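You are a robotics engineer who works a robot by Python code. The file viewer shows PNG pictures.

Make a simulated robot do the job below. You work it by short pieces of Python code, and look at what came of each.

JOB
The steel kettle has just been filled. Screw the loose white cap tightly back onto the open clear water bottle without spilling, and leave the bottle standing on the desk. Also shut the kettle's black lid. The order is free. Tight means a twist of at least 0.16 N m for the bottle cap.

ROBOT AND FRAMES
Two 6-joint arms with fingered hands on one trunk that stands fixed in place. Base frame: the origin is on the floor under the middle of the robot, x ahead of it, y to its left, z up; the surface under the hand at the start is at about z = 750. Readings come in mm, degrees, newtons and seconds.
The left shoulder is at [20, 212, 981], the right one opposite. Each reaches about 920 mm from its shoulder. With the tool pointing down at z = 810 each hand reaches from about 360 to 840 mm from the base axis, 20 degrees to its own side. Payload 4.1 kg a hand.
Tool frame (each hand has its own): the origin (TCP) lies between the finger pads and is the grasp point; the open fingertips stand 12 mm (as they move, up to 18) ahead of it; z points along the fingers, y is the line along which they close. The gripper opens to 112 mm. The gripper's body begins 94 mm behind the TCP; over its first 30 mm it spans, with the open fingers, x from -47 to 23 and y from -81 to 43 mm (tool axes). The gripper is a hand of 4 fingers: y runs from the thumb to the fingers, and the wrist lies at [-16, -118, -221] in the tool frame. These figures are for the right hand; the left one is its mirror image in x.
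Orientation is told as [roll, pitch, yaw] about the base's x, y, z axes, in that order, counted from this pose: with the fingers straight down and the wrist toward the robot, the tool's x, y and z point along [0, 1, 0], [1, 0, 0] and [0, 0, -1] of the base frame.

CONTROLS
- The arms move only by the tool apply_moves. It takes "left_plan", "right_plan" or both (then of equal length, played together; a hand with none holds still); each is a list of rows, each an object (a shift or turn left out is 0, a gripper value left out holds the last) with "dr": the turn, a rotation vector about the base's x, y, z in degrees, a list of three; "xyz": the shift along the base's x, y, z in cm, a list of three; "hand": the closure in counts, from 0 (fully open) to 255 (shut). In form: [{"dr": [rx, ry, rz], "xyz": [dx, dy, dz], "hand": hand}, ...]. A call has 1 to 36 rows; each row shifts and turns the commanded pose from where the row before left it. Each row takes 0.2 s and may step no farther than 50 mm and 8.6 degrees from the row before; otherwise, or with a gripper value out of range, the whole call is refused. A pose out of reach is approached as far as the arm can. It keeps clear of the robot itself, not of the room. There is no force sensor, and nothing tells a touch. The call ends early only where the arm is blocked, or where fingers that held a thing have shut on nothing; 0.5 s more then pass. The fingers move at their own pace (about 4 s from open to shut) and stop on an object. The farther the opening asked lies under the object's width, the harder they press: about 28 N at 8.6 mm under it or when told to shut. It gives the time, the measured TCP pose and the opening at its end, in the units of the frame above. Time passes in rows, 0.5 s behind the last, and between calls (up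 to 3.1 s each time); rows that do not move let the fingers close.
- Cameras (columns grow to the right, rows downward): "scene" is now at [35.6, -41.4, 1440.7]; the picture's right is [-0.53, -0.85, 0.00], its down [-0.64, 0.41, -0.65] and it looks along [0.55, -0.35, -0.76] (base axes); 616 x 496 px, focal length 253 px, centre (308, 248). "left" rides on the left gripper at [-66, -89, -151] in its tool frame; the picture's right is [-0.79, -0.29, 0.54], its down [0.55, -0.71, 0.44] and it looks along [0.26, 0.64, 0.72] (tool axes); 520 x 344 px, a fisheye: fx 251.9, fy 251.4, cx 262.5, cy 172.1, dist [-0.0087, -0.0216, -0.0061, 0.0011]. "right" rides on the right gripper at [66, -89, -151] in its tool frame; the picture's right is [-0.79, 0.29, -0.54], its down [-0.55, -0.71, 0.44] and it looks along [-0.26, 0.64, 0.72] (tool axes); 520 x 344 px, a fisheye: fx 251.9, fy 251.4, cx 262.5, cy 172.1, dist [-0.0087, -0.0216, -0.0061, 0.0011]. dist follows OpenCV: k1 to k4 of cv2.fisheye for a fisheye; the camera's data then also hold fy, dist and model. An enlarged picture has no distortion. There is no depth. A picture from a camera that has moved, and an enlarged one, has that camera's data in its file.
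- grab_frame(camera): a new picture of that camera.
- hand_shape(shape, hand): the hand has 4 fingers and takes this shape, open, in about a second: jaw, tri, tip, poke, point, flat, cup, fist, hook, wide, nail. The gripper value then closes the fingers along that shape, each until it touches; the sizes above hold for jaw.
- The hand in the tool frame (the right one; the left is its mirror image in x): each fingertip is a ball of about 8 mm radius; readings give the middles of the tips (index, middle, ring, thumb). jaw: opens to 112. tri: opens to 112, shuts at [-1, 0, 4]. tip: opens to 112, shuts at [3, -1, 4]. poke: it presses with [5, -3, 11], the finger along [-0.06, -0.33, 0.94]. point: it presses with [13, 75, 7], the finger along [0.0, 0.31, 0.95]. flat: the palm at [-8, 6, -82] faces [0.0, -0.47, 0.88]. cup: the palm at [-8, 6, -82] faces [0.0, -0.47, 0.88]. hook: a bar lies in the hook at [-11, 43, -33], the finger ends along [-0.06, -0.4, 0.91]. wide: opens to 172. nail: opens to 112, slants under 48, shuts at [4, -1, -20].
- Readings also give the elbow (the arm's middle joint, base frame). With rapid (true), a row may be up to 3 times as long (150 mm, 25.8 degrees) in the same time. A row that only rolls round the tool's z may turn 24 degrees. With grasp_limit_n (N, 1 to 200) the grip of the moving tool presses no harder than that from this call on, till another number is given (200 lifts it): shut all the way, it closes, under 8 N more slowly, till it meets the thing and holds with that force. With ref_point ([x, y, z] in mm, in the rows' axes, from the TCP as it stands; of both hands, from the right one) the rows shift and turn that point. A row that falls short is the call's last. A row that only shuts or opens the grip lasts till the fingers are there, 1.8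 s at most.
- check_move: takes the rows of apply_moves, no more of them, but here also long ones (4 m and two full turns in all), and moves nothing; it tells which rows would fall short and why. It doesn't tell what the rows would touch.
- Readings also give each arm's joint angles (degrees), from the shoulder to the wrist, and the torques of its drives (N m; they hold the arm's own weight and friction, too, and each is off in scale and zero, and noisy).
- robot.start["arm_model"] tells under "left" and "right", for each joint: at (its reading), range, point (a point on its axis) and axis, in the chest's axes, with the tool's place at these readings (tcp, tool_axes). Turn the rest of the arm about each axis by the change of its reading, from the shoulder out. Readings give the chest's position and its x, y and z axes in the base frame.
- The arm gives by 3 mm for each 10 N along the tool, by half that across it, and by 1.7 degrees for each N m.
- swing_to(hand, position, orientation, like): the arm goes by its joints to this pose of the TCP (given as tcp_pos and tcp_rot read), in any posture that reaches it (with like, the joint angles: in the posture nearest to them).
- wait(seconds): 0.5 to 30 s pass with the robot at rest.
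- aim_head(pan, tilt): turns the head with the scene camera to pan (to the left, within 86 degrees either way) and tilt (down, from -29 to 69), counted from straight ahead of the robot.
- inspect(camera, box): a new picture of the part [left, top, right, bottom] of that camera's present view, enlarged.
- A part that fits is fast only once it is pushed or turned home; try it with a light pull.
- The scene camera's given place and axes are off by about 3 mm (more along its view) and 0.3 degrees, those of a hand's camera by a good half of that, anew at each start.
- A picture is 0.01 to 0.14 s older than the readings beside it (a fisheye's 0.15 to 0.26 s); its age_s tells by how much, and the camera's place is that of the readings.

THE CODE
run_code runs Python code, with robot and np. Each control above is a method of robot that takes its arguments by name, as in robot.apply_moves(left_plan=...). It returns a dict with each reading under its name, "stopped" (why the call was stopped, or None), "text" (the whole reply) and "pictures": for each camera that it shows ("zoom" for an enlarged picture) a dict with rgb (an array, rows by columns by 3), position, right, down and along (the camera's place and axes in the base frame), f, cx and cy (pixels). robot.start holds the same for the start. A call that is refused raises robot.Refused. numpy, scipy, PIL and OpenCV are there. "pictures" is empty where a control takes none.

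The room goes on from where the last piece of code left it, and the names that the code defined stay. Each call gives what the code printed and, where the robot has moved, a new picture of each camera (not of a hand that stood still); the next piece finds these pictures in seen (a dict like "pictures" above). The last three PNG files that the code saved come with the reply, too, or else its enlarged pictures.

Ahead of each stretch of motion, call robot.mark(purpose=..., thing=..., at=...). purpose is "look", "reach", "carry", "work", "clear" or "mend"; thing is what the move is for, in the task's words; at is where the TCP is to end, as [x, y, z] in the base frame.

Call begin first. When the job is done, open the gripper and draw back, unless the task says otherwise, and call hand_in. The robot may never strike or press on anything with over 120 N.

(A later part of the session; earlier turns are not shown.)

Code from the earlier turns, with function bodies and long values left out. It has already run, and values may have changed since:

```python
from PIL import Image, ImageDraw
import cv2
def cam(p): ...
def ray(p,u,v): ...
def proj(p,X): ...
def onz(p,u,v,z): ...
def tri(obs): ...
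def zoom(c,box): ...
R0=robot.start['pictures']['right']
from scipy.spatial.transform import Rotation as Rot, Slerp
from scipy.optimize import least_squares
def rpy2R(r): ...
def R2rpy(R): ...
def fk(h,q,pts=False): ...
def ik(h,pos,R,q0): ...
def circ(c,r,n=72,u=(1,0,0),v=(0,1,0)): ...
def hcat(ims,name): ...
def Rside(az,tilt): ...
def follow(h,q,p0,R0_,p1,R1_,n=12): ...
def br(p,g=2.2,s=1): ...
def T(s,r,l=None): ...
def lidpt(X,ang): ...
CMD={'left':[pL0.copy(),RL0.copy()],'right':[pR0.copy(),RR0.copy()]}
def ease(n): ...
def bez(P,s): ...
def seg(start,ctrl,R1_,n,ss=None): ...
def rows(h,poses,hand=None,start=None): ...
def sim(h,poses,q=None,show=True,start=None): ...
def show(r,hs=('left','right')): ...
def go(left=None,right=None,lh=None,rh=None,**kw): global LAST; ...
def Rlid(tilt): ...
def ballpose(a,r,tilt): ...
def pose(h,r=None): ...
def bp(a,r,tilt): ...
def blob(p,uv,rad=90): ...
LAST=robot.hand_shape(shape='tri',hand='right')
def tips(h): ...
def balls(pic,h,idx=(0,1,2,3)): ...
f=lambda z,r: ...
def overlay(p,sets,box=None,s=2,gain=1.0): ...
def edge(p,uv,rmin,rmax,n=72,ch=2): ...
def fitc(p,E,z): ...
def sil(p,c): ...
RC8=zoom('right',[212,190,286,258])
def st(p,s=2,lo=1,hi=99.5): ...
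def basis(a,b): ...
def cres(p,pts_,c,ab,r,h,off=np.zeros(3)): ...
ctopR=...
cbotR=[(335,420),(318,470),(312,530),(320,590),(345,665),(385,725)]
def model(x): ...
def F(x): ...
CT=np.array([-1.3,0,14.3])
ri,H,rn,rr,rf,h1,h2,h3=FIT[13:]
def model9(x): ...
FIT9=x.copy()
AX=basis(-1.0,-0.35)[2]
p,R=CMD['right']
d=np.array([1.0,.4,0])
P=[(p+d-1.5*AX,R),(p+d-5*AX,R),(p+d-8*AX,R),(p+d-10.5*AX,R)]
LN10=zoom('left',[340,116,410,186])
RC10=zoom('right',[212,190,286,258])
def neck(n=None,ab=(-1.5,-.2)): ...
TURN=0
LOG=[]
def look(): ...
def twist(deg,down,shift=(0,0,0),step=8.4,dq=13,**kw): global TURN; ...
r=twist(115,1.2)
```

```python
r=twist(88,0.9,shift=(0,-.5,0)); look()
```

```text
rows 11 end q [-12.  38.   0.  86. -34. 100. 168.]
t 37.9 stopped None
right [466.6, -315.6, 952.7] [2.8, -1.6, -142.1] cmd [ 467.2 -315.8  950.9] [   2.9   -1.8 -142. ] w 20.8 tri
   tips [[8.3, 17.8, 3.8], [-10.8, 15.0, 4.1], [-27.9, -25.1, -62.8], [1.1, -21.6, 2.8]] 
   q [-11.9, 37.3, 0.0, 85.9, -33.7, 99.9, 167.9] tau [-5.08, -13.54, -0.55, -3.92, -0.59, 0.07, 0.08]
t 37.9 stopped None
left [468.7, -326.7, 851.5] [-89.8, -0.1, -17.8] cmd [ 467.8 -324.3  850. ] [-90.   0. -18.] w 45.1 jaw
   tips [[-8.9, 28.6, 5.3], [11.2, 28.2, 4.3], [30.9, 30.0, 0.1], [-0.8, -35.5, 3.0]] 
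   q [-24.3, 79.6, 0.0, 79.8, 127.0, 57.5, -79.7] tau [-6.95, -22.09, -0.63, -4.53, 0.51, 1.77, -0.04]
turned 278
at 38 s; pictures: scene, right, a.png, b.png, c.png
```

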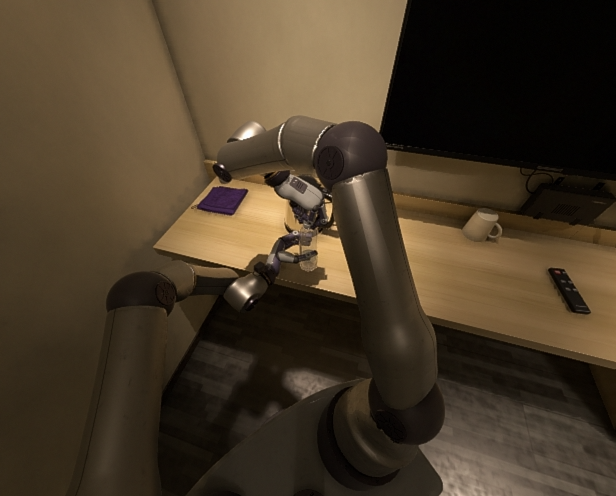

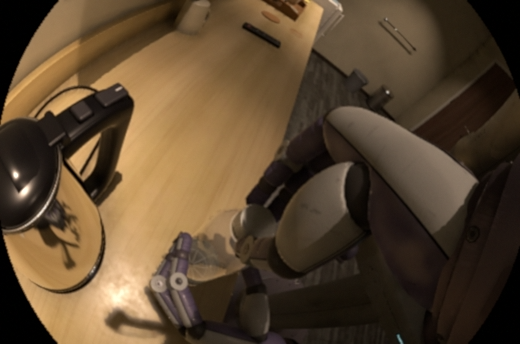

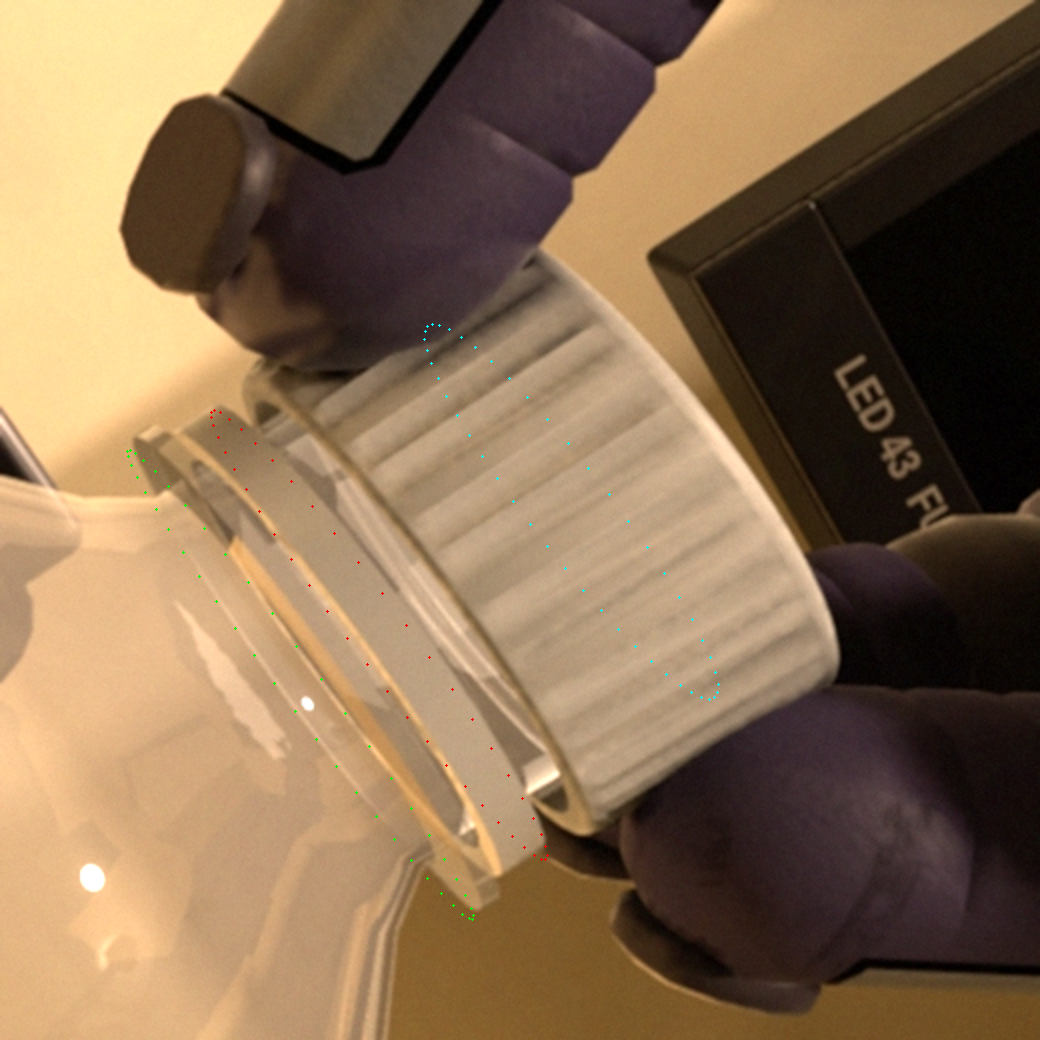

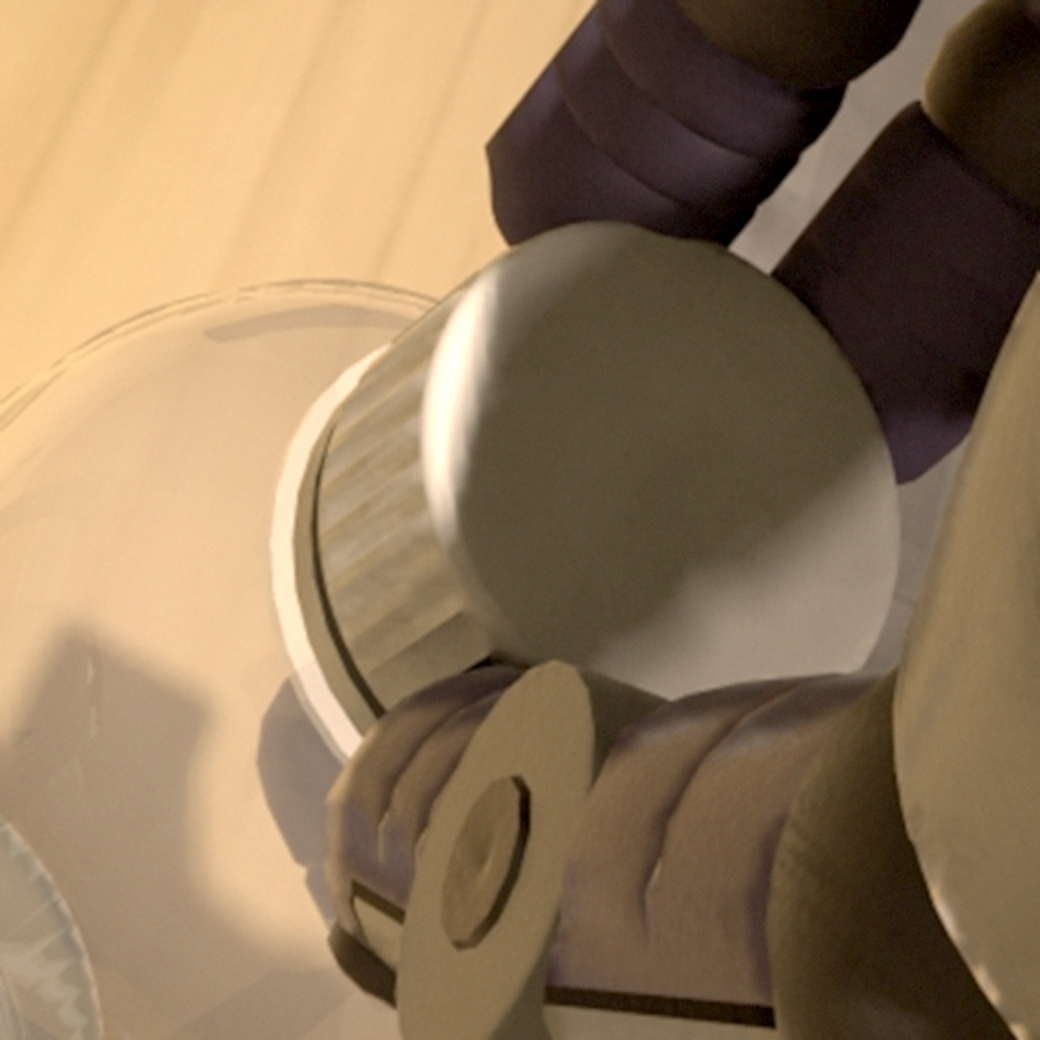

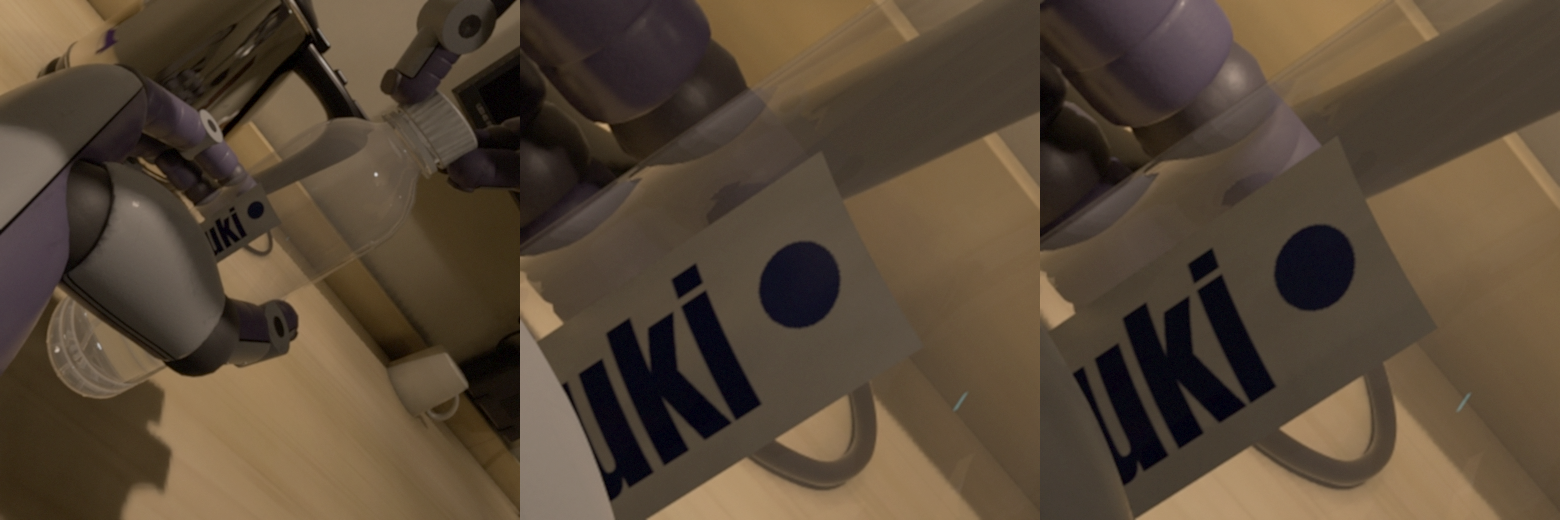

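```python
from scipy.ndimage import map_coordinates
def unroll(p,n,ab=(-1.2,-.3),r=15,z=(-19,8),arange=(30,175),ppm=20):
    u,v,w=basis(*ab); A=np.radians(np.arange(arange[0],arange[1],.2)); Z=np.arange(z[1],z[0],-1/ppm)
    X=n+r*(np.cos(A)[None,:,None]*u+np.sin(A)[None,:,None]*v)+Z[:,None,None]*w
    uv=proj(p,X.reshape(-1,3)).reshape(len(Z),len(A),2).astype(np.float32)
    return cv2.remap(p['rgb'],uv[...,0],uv[...,1],cv2.INTER_CUBIC)
def fixcam(p): return dict(p,**{k:LN10[k] for k in('position','right','down','along')})
ims=[]
for T_,a,*_ in LOG:
    U=unroll(fixcam(a),FIT9[5:8]); im=br({'rgb':U},1.7).resize((400,U.shape[0])); d=ImageDraw.Draw(im); d.text((5,5),str(T_),fill='red')
    for k in range(0,540,20): d.line([195,k,205,k],fill='red')
    ims.append(im)
hcat(ims,'a.png')
```

```text
at 38 s; pictures: a.png
```

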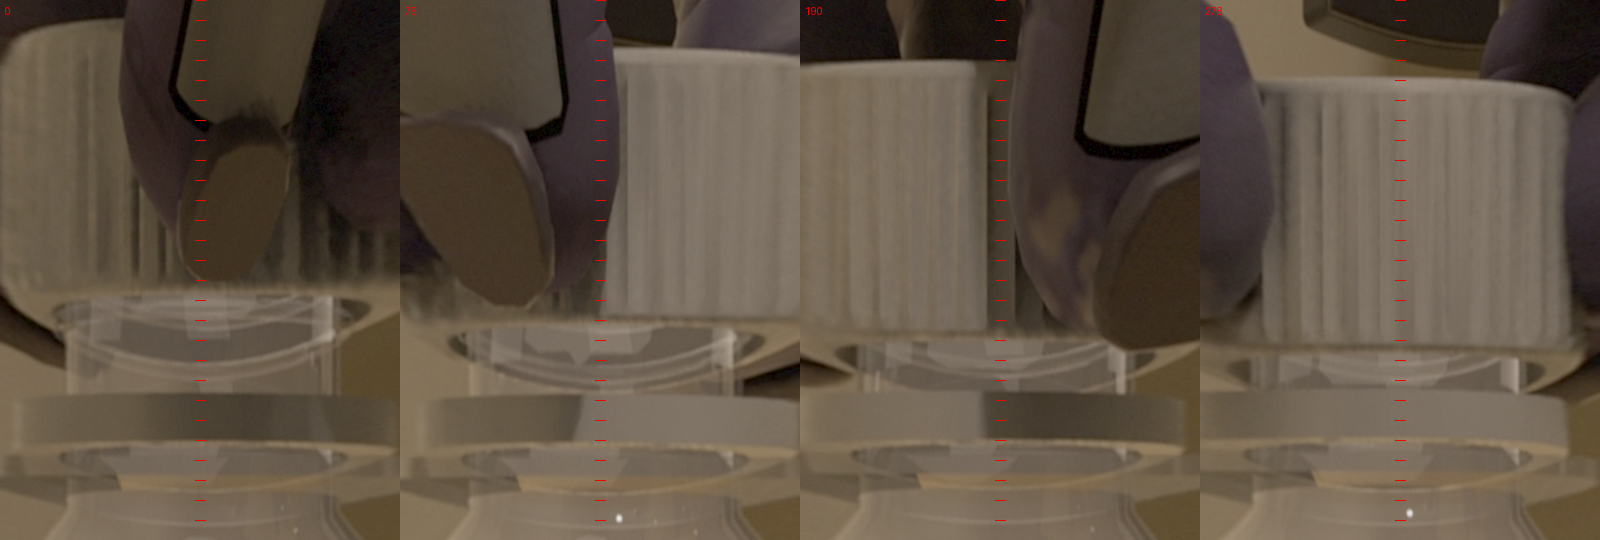

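```python
p,R=CMD['right']; c=p+R@CT; print('cap bottom (cmd)',c)
c=c+np.array([-.2,.2,1.8]); CT=np.array([-1.3,0,13.5])
Tl=Rot.from_rotvec([-1.0,-0.35,0],degrees=True).as_matrix()
Ry=lambda y:Tl@rpy2R([0,0,y])
YE=112; mid=c+13.5*AX
P=[(p,R),(0.5*(p+mid),Ry(-138)),(mid,Ry(-130))]
S=np.linspace(-130,YE-12,116); q,_=ik('right',mid,Ry(-130),LAST['right_joint angles']); cost=[0]
for y in S[1:]:
    q1,e=ik('right',mid,Ry(y),q); cost.append(cost[-1]+max((S[1]-S[0])/16,abs(q1-q).max()/20)); q=q1
n=int(np.ceil(cost[-1]))
P+=[(mid,Ry(y)) for y in np.interp(np.linspace(0,cost[-1],n+1)[1:],cost,S)]
pe=c-Ry(YE)@CT
P+=[(0.5*(mid+pe),Ry(YE-4)),(pe,Ry(YE))]
sim('right',P)
t=robot.check_move(right_plan=rows('right',P,145))['text'];print(t)
```

```text
cap bottom (cmd) [ 466.49 -315.62  936.6 ]
[ 467. -316.  951.] step 0 0.0 [-12.  38.  86. -34. 100. 168.] dq 0 e 0.0 el [ 270. -255. 1255.] wr [ 549. -217. 1167.]
[ 467. -315.  951.] step 1 4.6 [-12.  36.  87. -34.  98. 164.] dq 4 e 0.0 el [ 264. -259. 1260.] wr [ 542. -220. 1172.]
[ 466. -315.  952.] step 1 8.0 [-13.  34.  92. -38.  95. 159.] dq 5 e 0.0 el [ 254. -259. 1268.] wr [ 528. -210. 1172.]
[ 466. -315.  952.] step 0 15.8 [-15.  31. 102. -46.  87. 151.] dq 9 e 0.0 el [ 233. -263. 1284.] wr [ 498. -197. 1171.]
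[ 466. -315.  952.] step 0 15.8 [-15.  26. 111. -53.  80. 143.] dq 9 e 0.0 el [ 210. -272. 1297.] wr [ 466. -192. 1171.]
[ 466. -315.  952.] step 0 15.8 [-15.  22. 119. -62.  71. 136.] dq 9 e 0.0 el [ 185. -284. 1308.] wr [ 433. -196. 1171.]
[ 466. -315.  952.] step 0 15.8 [-13.  17. 126. -71.  62. 128.] dq 9 e 0.0 el [ 160. -300. 1316.] wr [ 403. -209. 1171.]
[ 466. -315.  952.] step 0 15.8 [ -9.  13. 131. -81.  52. 119.] dq 10 e 0.0 el [ 135. -316. 1321.] wr [ 378. -230. 1171.]
[ 466. -315.  952.] step 0 15.8 [ -4.   9. 135. -90.  40. 109.] dq 12 e 0.0 el [ 113. -329. 1323.] wr [ 359. -256. 1172.]
[ 466. -315.  952.] step 0 15.8 [  2.   6. 136. -96.  27.  97.] dq 13 e 0.0 el [  97. -340. 1323.] wr [ 348. -287. 1172.]
[ 466. -315.  952.] step 0 14.8 [  7.   5. 134. -94.  15.  80.] dq 18 e 0.0 el [  90. -345. 1323.] wr [ 346. -318. 1173.]
[ 466. -315.  952.] step 0 7.8 [  7.   5. 133. -81.  11.  60.] dq 20 e 0.0 el [  91. -345. 1323.] wr [ 348. -334. 1173.]
[ 466. -315.  952.] step 0 4.4 [  5.   6. 131. -64.  10.  40.] dq 20 e 0.0 el [  93. -343. 1323.] wr [ 350. -343. 1173.]
[ 466. -315.  952.] step 0 3.6 [  3.   6. 128. -45.  12.  21.] dq 20 e 0.0 el [  97. -341. 1323.] wr [ 352. -350. 1173.]
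[ 466. -315.  952.] step 0 3.8 [  3.   7. 124. -28.  14.   1.] dq 20 e 0.0 el [ 102. -340. 1322.] wr [ 355. -357. 1173.]
[ 466. -315.  952.] step 0 4.8 [  3.   8. 119. -12.  18. -19.] dq 20 e 0.0 el [ 108. -341. 1320.] wr [ 359. -366. 1174.]
[ 466. -315.  952.] step 0 6.9 [  5.  10. 113.   1.  24. -39.] dq 20 e 0.0 el [ 117. -343. 1317.] wr [ 367. -379. 1174.]
[ 466. -315.  952.] step 0 10.8 [  7.  12. 106.  12.  34. -58.] dq 20 e 0.0 el [ 132. -347. 1311.] wr [ 381. -396. 1174.]
[ 466. -315.  952.] step 0 15.4 [  9.  16.  98.  17.  48. -76.] dq 18 e 0.0 el [ 155. -352. 1300.] wr [ 406. -415. 1175.]
[ 466. -315.  952.] step 0 15.8 [ 10.  21.  89.  18.  61. -89.] dq 13 e 0.0 el [ 182. -354. 1286.] wr [ 437. -427. 1175.]
[ 466. -315.  952.] step 0 15.8 [  10.   25.   81.   17.   73. -100.] dq 12 e 0.0 el [ 209. -352. 1271.] wr [ 469. -430. 1175.]
[ 466. -315.  952.] step 0 15.8 [   9.   30.   74.   14.   85. -110.] dq 11 e 0.0 el [ 236. -346. 1254.] wr [ 502. -425. 1176.]
[ 466. -315.  952.] step 1 8.0 [   8.   32.   70.   13.   90. -115.] dq 5 e 0.0 el [ 248. -341. 1247.] wr [ 516. -419. 1176.]
[ 465. -316.  952.] step 1 4.0 [   7.   33.   69.   12.   92. -118.] dq 3 e 0.0 el [ 254. -338. 1243.] wr [ 523. -415. 1175.]
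every row is in reach
right fingertips at the last pose, as now bent (base frame): [[451.0, -303.0, 946.0], [469.0, -298.0, 946.0], [499.0, -327.0, 1014.0], [472.0, -337.0, 948.0]]
at 38 s; pictures: scene
```

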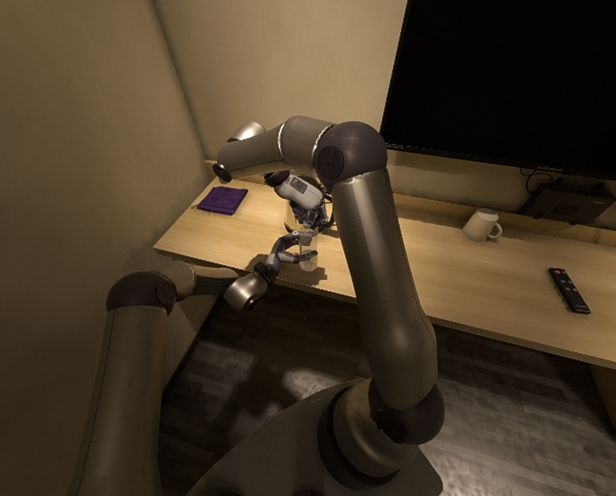

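```python
robot.mark(purpose='reach',thing='white cap',at=pe.round(0).tolist())
P2=P+[P[-1]]
r=go(right=P2,rh=[145]*(len(P)-2)+[165,165,255],grasp_limit_n=18); show(r,['left']); look()
def strip(idx):
    ims=[]
    for i in idx:
        T_,a=LOG[i][:2]
        U=unroll(fixcam(a),FIT9[5:8]); im=br({'rgb':U},1.7).resize((500,U.shape[0])); d=ImageDraw.Draw(im); d.text((5,5),str(T_),fill='red')
        for k in range(0,540,20): d.line([245,k,255,k],fill='red')
        ims.append(im)
    hcat(ims,'c.png')
strip([-2,-1])
```

```text
t 45.6 stopped None
right [464.6, -315.6, 950.4] [0.1, 1.1, 112.0] cmd [ 465.  -315.7  951.9] [  0.1   1.1 112. ] w 24.5 tri
   tips [[7.0, 15.2, 4.5], [-11.4, 15.6, 3.0], [-27.4, -24.2, -54.2], [0.1, -24.3, 3.1]] 
   q [7.1, 33.4, 0.0, 69.3, 11.8, 91.9, -117.9] tau [-6.68, -18.37, -0.73, -5.74, -0.11, 0.42, 0.11]
t 45.6 stopped None
left [468.9, -326.6, 851.5] [-89.8, 0.0, -17.7] cmd [ 467.8 -324.3  850. ] [-90.   0. -18.] w 46.0 jaw
   tips [[-8.9, 28.6, 5.3], [11.0, 27.8, 3.3], [30.9, 30.0, 0.1], [-0.8, -35.5, 3.0]] 
   q [-24.3, 79.5, 0.0, 79.9, 127.1, 57.4, -79.8] tau [-6.98, -21.38, -0.33, -4.6, 0.63, 1.55, -0.09]
at 46 s; pictures: scene, right, a.png, b.png, c.png
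```

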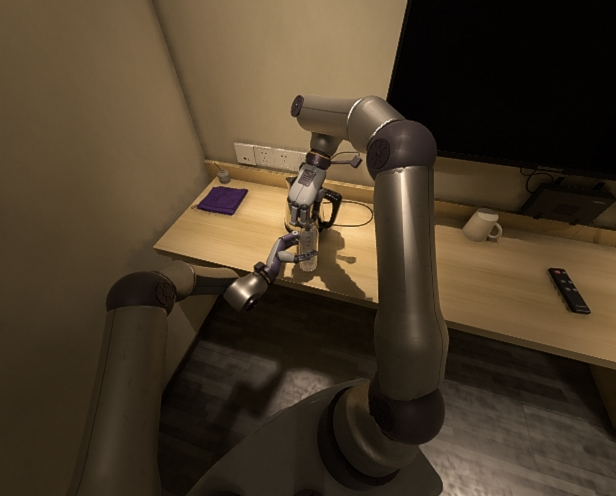

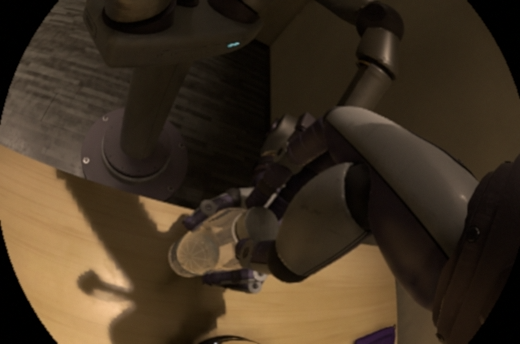

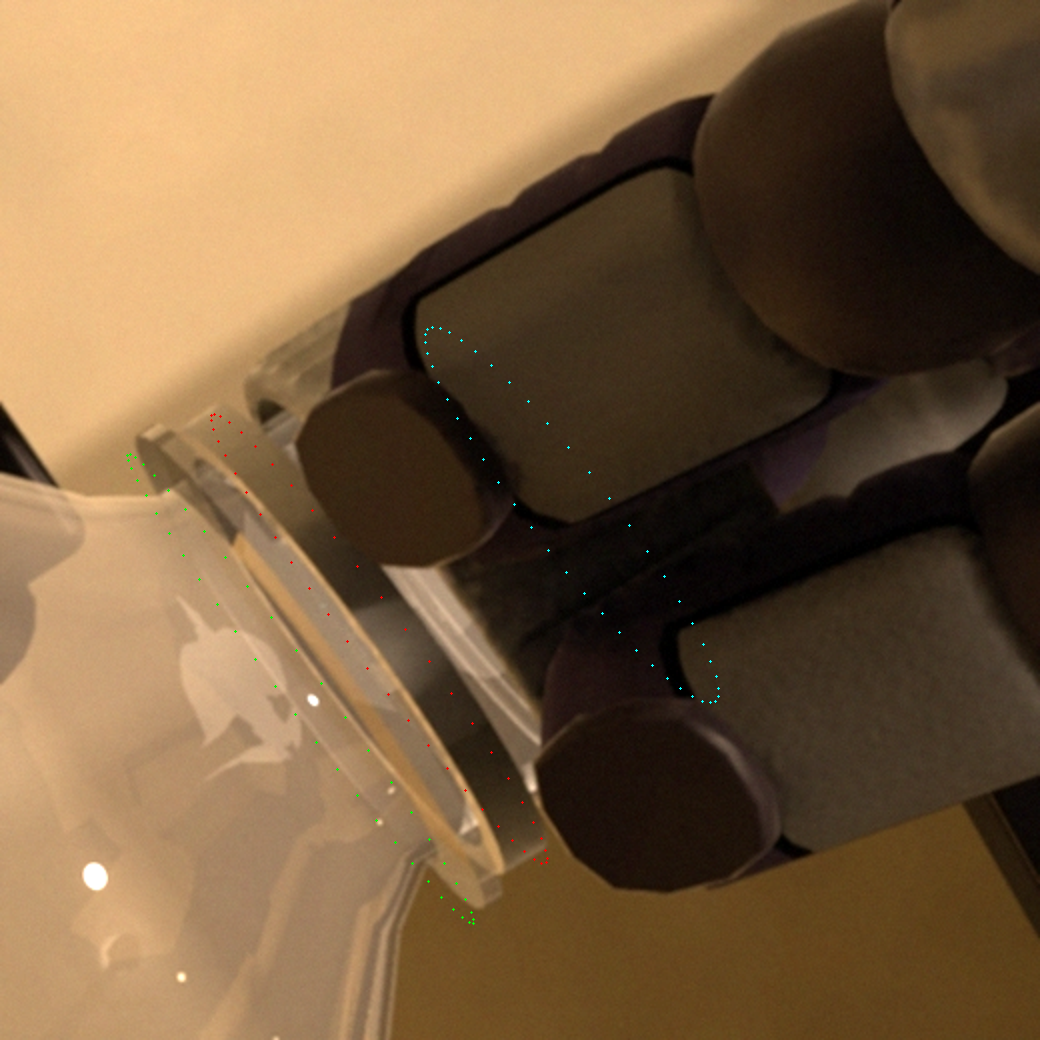

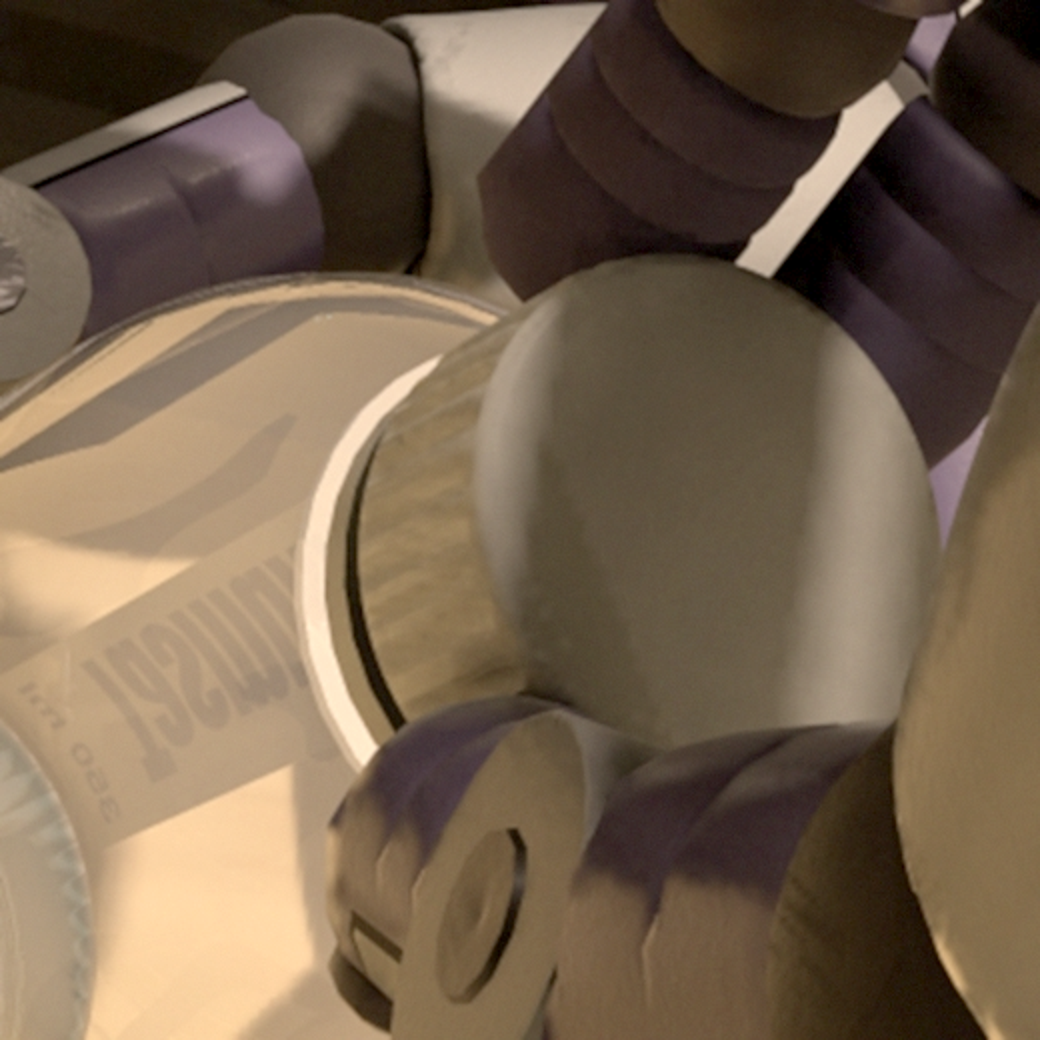

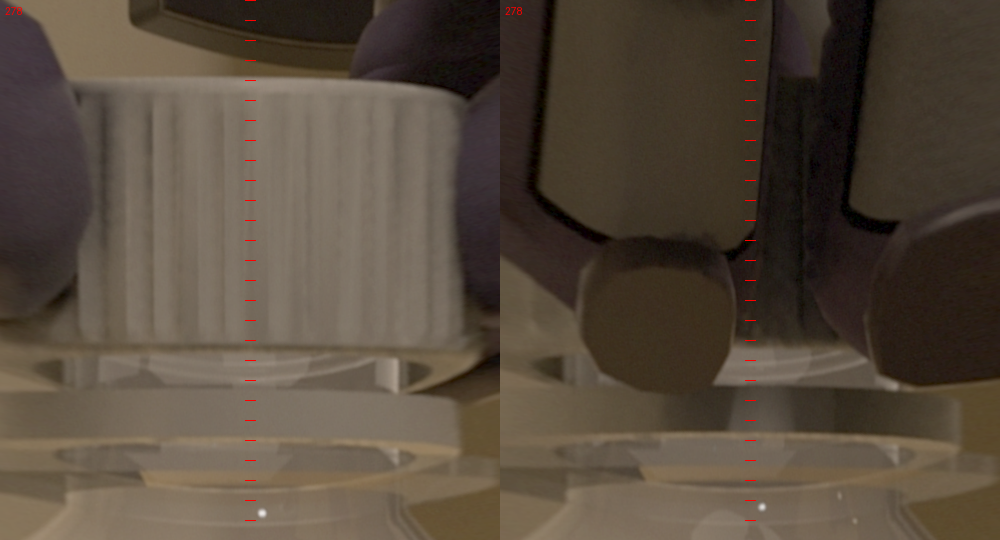

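```python
def toolcam(p,r):
    t,R=pose('right',r); return dict(p,position=R.T@(p['position']-t),**{k:R.T@p[k] for k in('right','down','along')})
def capfit(p,top,bot,ab=None):
    f=lambda x:np.r_[cres(p,top,x[:3],x[3:],14.9,-H),cres(p,bot,x[:3],x[3:],15,-.2),x[3:]*.1]/.12
    s=least_squares(f,[0,0,13,0,0],loss='soft_l1');return s.x
print('first',capfit(toolcam(LOG[0][2],LOG[0][5]),ctopR,cbotR))
print('278',capfit(toolcam(LOG[3][2],LOG[3][5]),[(560,227),(610,220),(670,233),(730,247),(775,272),(840,345),(885,440),(901,530),(893,600),(865,665),(430,370),(421,450),(438,530)],[(335,412),(320,465),(316,530),(326,595),(350,660),(383,710)]))
x=capfit(toolcam(LOG[4][2],LOG[4][5]),[(610,261),(670,252),(735,263),(775,277),(840,322),(895,395),(928,470),(941,540),(935,610),(490,375),(474,450),(480,540),(510,625)],[(385,430),(365,485),(356,550),(360,615),(380,675),(402,718)]);print('now',x)
```

```text
first [-2.45  0.67 14.94  1.16 -0.72]
278 [ 0.93  2.17 11.71 -0.09 -2.51]
now [-2.52 -0.58 10.56 -0.63 -0.6 ]
at 46 s; pictures: none, as the robot has not moved
```

```python
TC=toolcam(R0,robot.start); print({k:TC[k] for k in('position','right','down','along')})
def tc(p): return dict(p,**{k:TC[k] for k in('position','right','down','along')})
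def capfit2(p,top,bot,z):
    f=lambda x:np.r_[cres(p,top,[x[0],x[1],z],x[2:],14.9,-H),cres(p,bot,[x[0],x[1],z],x[2:],15,-.2),x[2:]*.1]/.12
    return least_squares(f,[0,0,0,0],loss='soft_l1').x
A=[(RC8,ctopR,cbotR),(LOG[3][2],[(560,227),(610,220),(670,233),(730,247),(775,272),(840,345),(885,440),(901,530),(893,600),(865,665),(430,370),(421,450),(438,530)],[(335,412),(320,465),(316,530),(326,595),(350,660),(383,710)]),(LOG[4][2],[(610,261),(670,252),(735,263),(775,277),(840,322),(895,395),(928,470),(941,540),(935,610),(490,375),(474,450),(480,540),(510,625)],[(385,430),(365,485),(356,550),(360,615),(380,675),(402,718)])]
for (p,a,b),z in zip(A,(14.3,13.5,11.5)): print(p['f'],p['cx'],p['cy'],capfit(tc(p),a,b),capfit2(tc(p),a,b,z))
```

```text
{'position': array([  66.37,  -87.3 , -149.42]), 'right': array([-0.79,  0.29, -0.54]), 'down': array([-0.55, -0.71,  0.43]), 'along': array([-0.26,  0.64,  0.72])}
1678.7 356.2 -103.8 [-0.66  2.91 15.37  1.37 -0.7 ] [-0.22  2.18  1.89 -0.56]
1678.7 356.2 -103.8 [-0.1   2.65 13.23 -0.04 -2.49] [-0.21  2.82 -0.18 -2.54]
1678.7 356.2 -103.8 [-2.23  1.27 11.51 -0.57 -0.54] [-2.23  1.26 -0.57 -0.54]
at 46 s; pictures: none, as the robot has not moved
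```

```python
CT=np.array([-2.1,-1.3,11.5])
r=twist(90,1.6); look(); strip([3,-1])
hcat([br(LOG[i][4],1.4) for i in (4,-1)]+[st(LOG[-1][2],1)],'b.png')
```

```text
rows 12 end q [  3.   9.   0. 117.  -7.  20. -26.]
t 48.5 stopped None
right [467.0, -313.3, 950.1] [-1.2, 0.2, 22.2] cmd [ 467.9 -313.7  950.3] [-1.1  0.1 22. ] w 21.7 tri
   tips [[7.0, 15.2, 4.5], [-10.9, 16.0, 3.9], [-28.2, -24.0, -62.4], [-0.4, -22.5, 3.4]] 
   q [3.3, 9.1, 0.0, 116.7, -7.5, 20.1, -25.8] tau [-3.33, -11.15, -0.47, -4.41, -0.59, -0.53, 0.06]
t 48.5 stopped None
left [468.6, -326.4, 851.6] [-89.8, -0.2, -17.8] cmd [ 467.8 -324.3  850. ] [-90.   0. -18.] w 45.7 jaw
   tips [[-9.1, 26.5, 3.7], [11.0, 27.8, 3.3], [31.0, 28.9, -0.7], [0.0, -35.9, 3.3]] 
   q [-24.2, 79.5, 0.0, 79.9, 127.0, 57.5, -79.8] tau [-6.35, -21.85, -0.51, -5.05, 0.96, 1.36, 0.0]
turned 368
at 49 s; pictures: scene, right, a.png, c.png, b.png
```

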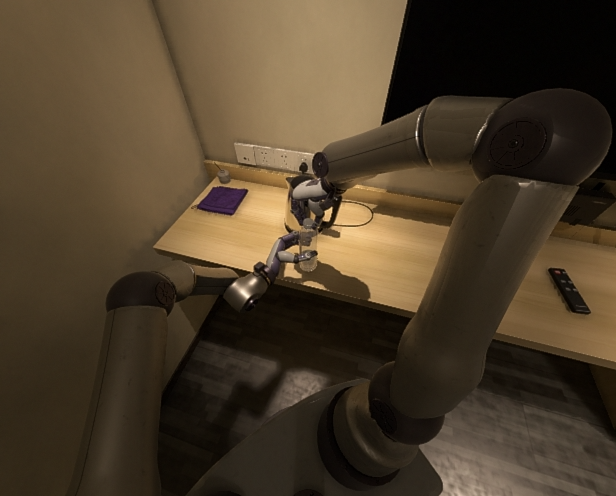

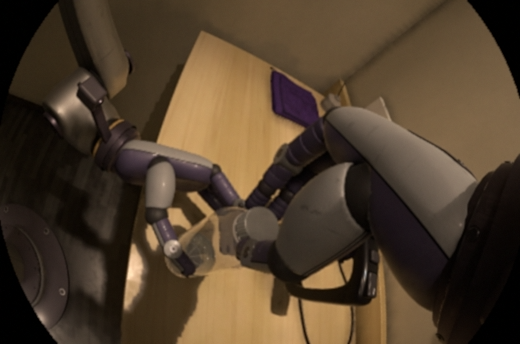

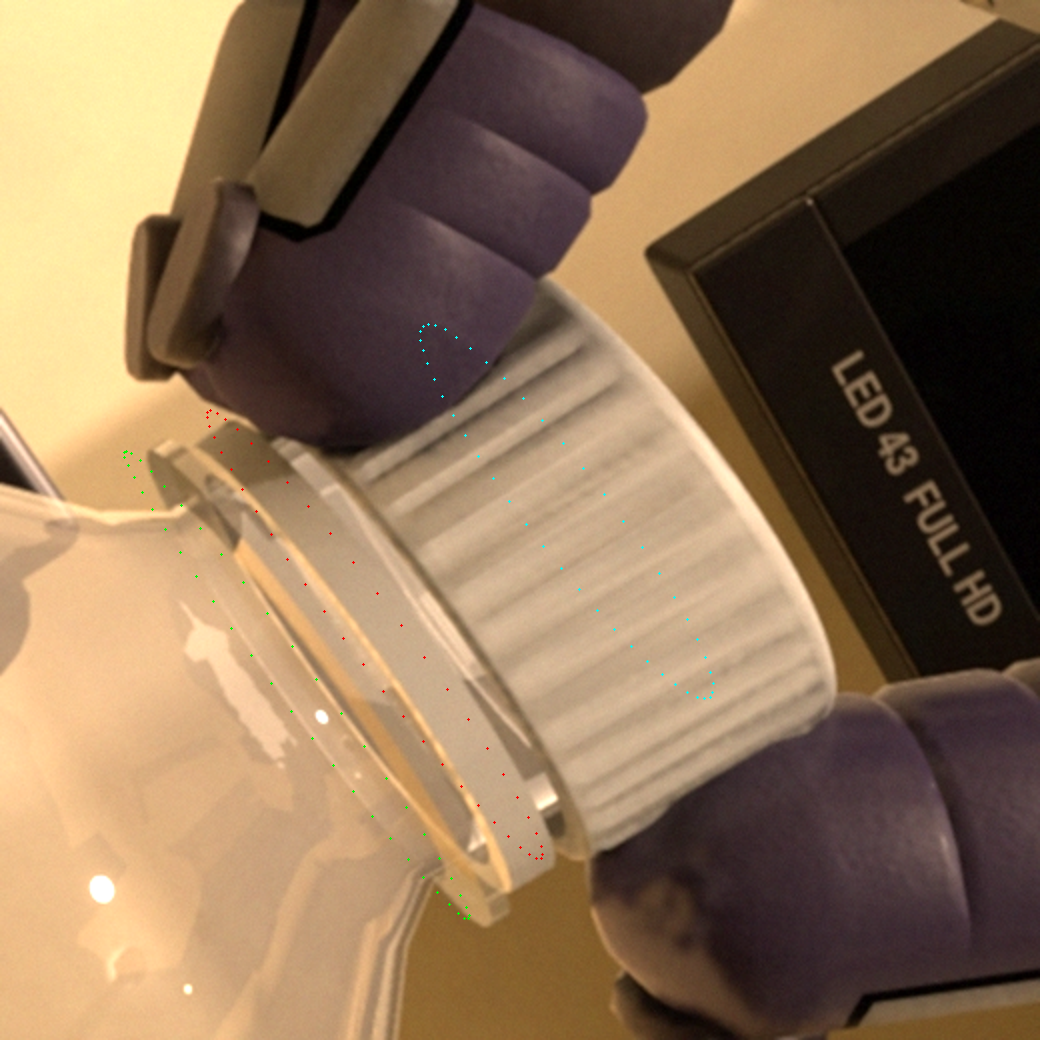

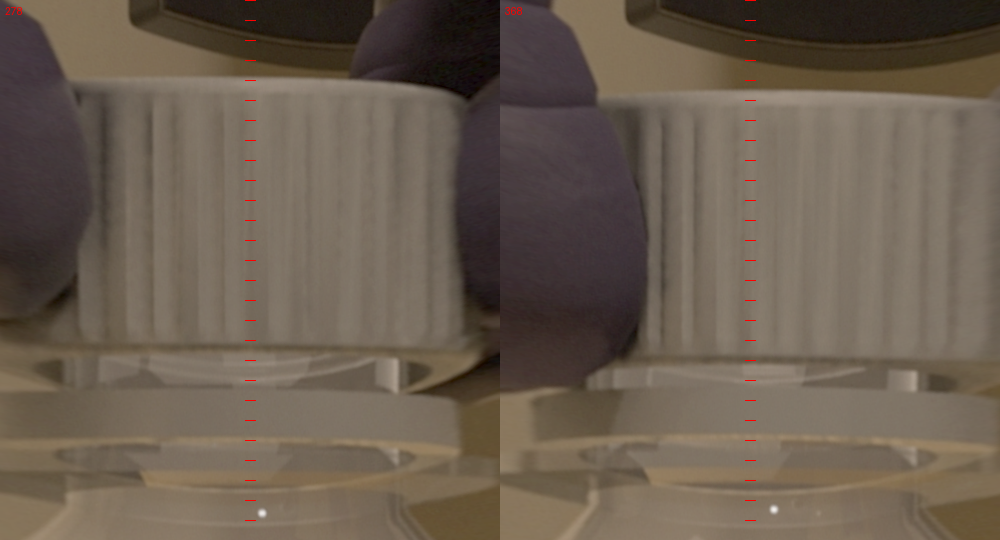

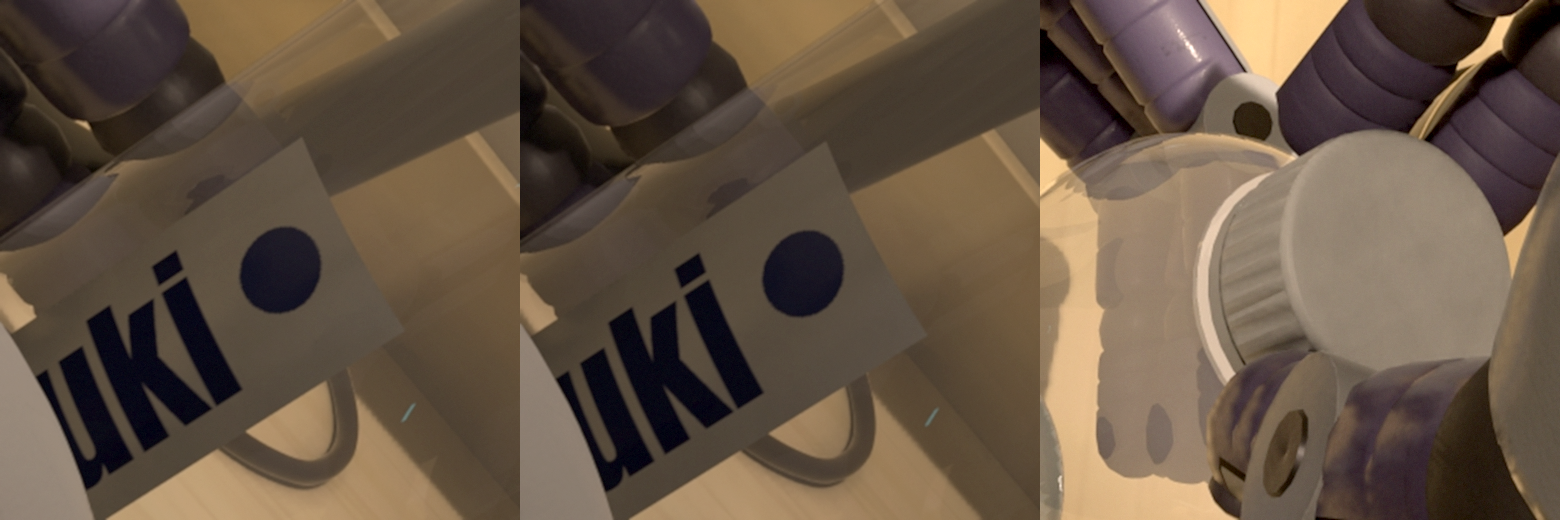

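```python
r=twist(80,0.9,shift=(.4,0,0)); look(); strip([3,-2,-1])
hcat([br(LOG[i][4],1.4) for i in (4,-1)]+[st(LOG[-1][2],1)],'b.png')
```

```text
rows 15 end q [-11.  15.   0. 129. -77.  56. 123.]
t 52.0 stopped None
right [469.5, -317.1, 948.9] [-0.4, -0.9, -57.9] cmd [ 470.3 -316.1  949.4] [ -0.2  -1.  -58. ] w 21.5 tri
   tips [[7.4, 14.2, 3.4], [-10.9, 16.0, 3.9], [-28.2, -24.0, -62.4], [-2.8, -23.0, 3.3]] 
   q [-10.7, 15.1, 0.0, 128.9, -76.8, 56.2, 122.9] tau [-4.49, -10.97, -0.36, -5.19, -0.72, 0.6, 0.25]
t 52.0 stopped None
left [468.1, -324.3, 852.0] [-89.9, -0.3, -18.2] cmd [ 467.8 -324.3  850. ] [-90.   0. -18.] w 45.6 jaw
   tips [[-7.9, 27.2, 3.8], [11.0, 27.8, 3.3], [31.0, 28.9, -0.7], [0.0, -35.9, 3.3]] 
   q [-24.2, 79.6, 0.0, 79.6, 126.4, 57.5, -79.3] tau [-6.0, -21.47, -0.21, -4.52, 0.93, 1.17, 0.02]
turned 448
at 52 s; pictures: scene, right, a.png, c.png, b.png
```

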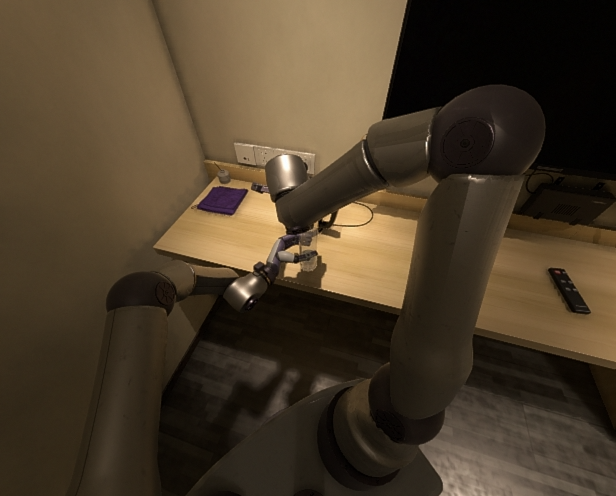

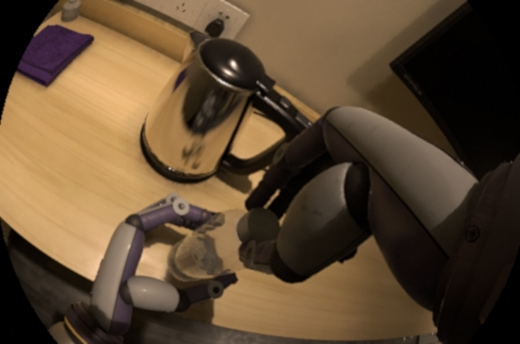

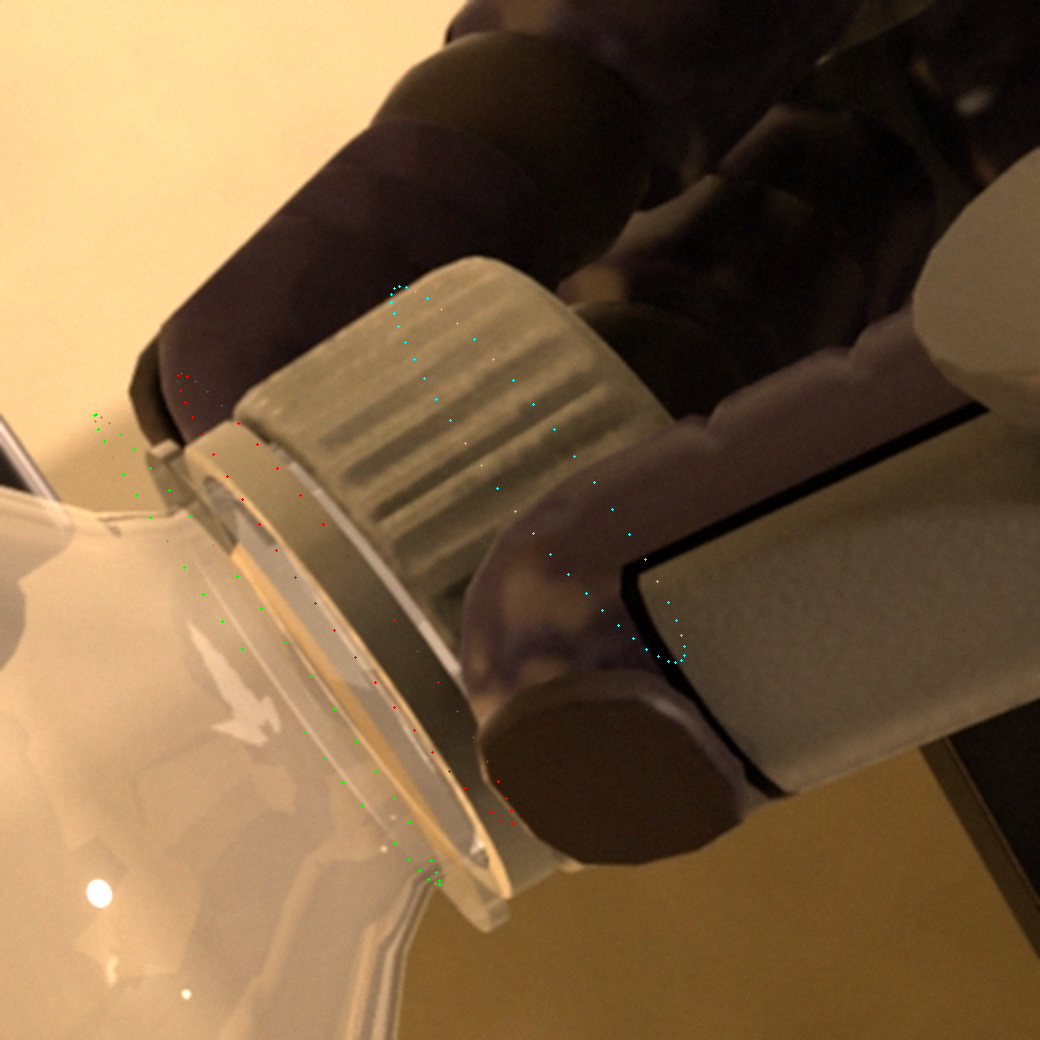

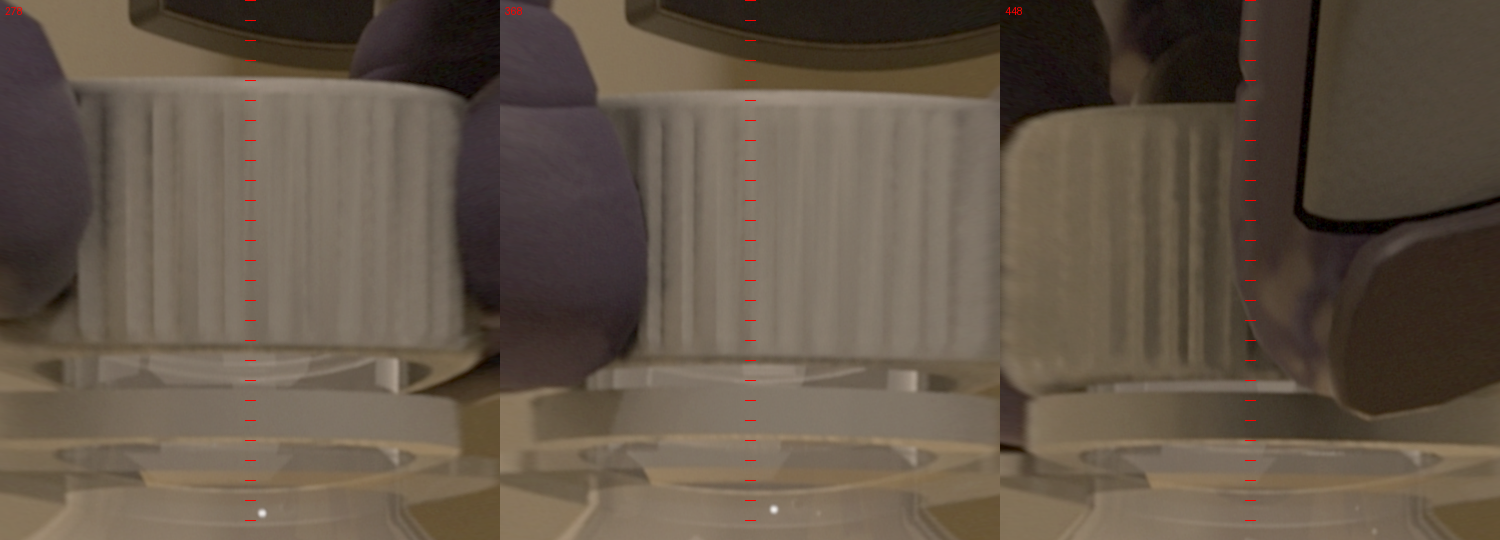

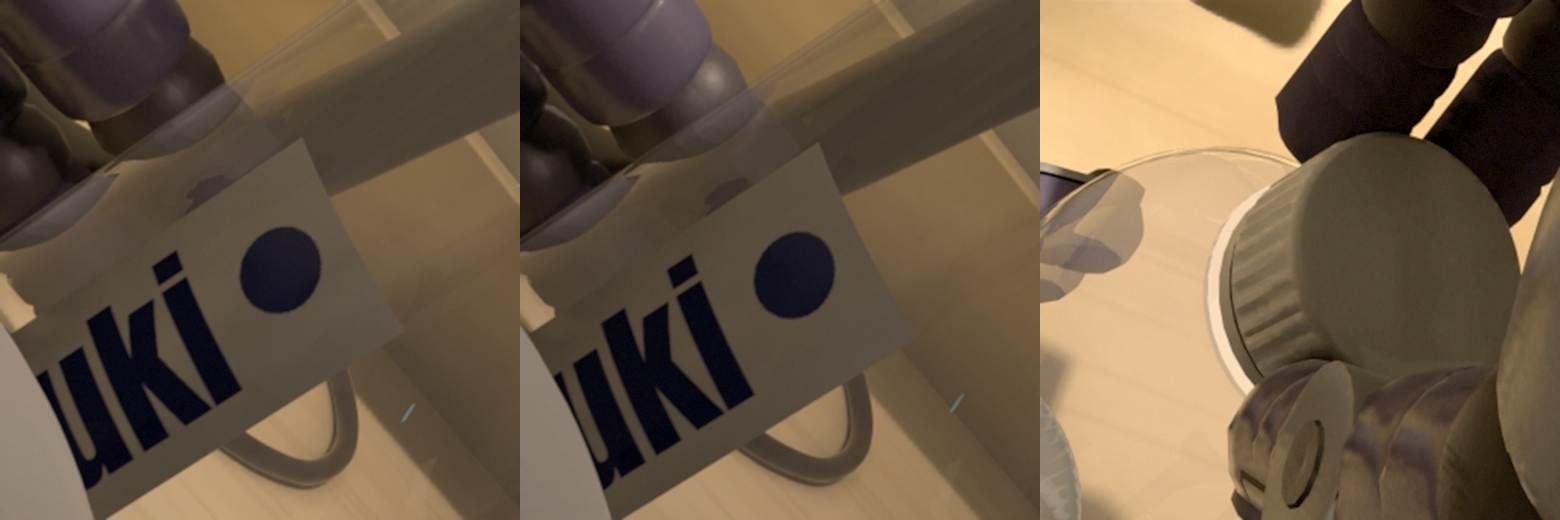

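```python
r=twist(35,0.3,step=6); look(); strip([-3,-2,-1])
hcat([br(LOG[i][4],1.4) for i in (-2,-1)]+[st(LOG[-1][2],1)],'b.png')
```

```text
rows 6 end q [-15.  25.   0. 113. -57.  76. 141.]
t 53.7 stopped None
right [471.1, -318.1, 948.8] [0.0, -0.8, -92.3] cmd [ 469.9 -317.5  949.2] [  0.4  -1.  -93. ] w 20.6 tri
   tips [[6.7, 11.6, 4.0], [-10.9, 16.0, 3.9], [-28.2, -24.0, -62.4], [-1.3, -24.5, 2.6]] 
   q [-14.7, 25.2, 0.0, 113.1, -56.8, 76.2, 140.0] tau [-3.74, -13.25, -0.46, -3.35, -0.41, 1.1, 0.3]
t 53.7 stopped None
left [465.4, -325.6, 852.1] [-89.8, -0.3, -18.4] cmd [ 467.8 -324.3  850. ] [-90.   0. -18.] w 42.9 jaw
   tips [[-8.0, 25.2, 4.1], [11.3, 25.8, 3.7], [30.7, 29.0, 0.1], [0.3, -33.5, 3.4]] 
   q [-24.3, 79.6, 0.0, 79.4, 126.1, 57.5, -79.1] tau [-4.79, -21.98, -0.21, -5.38, 1.34, 0.98, 0.13]
turned 483
at 54 s; pictures: scene, right, a.png, c.png, b.png
```

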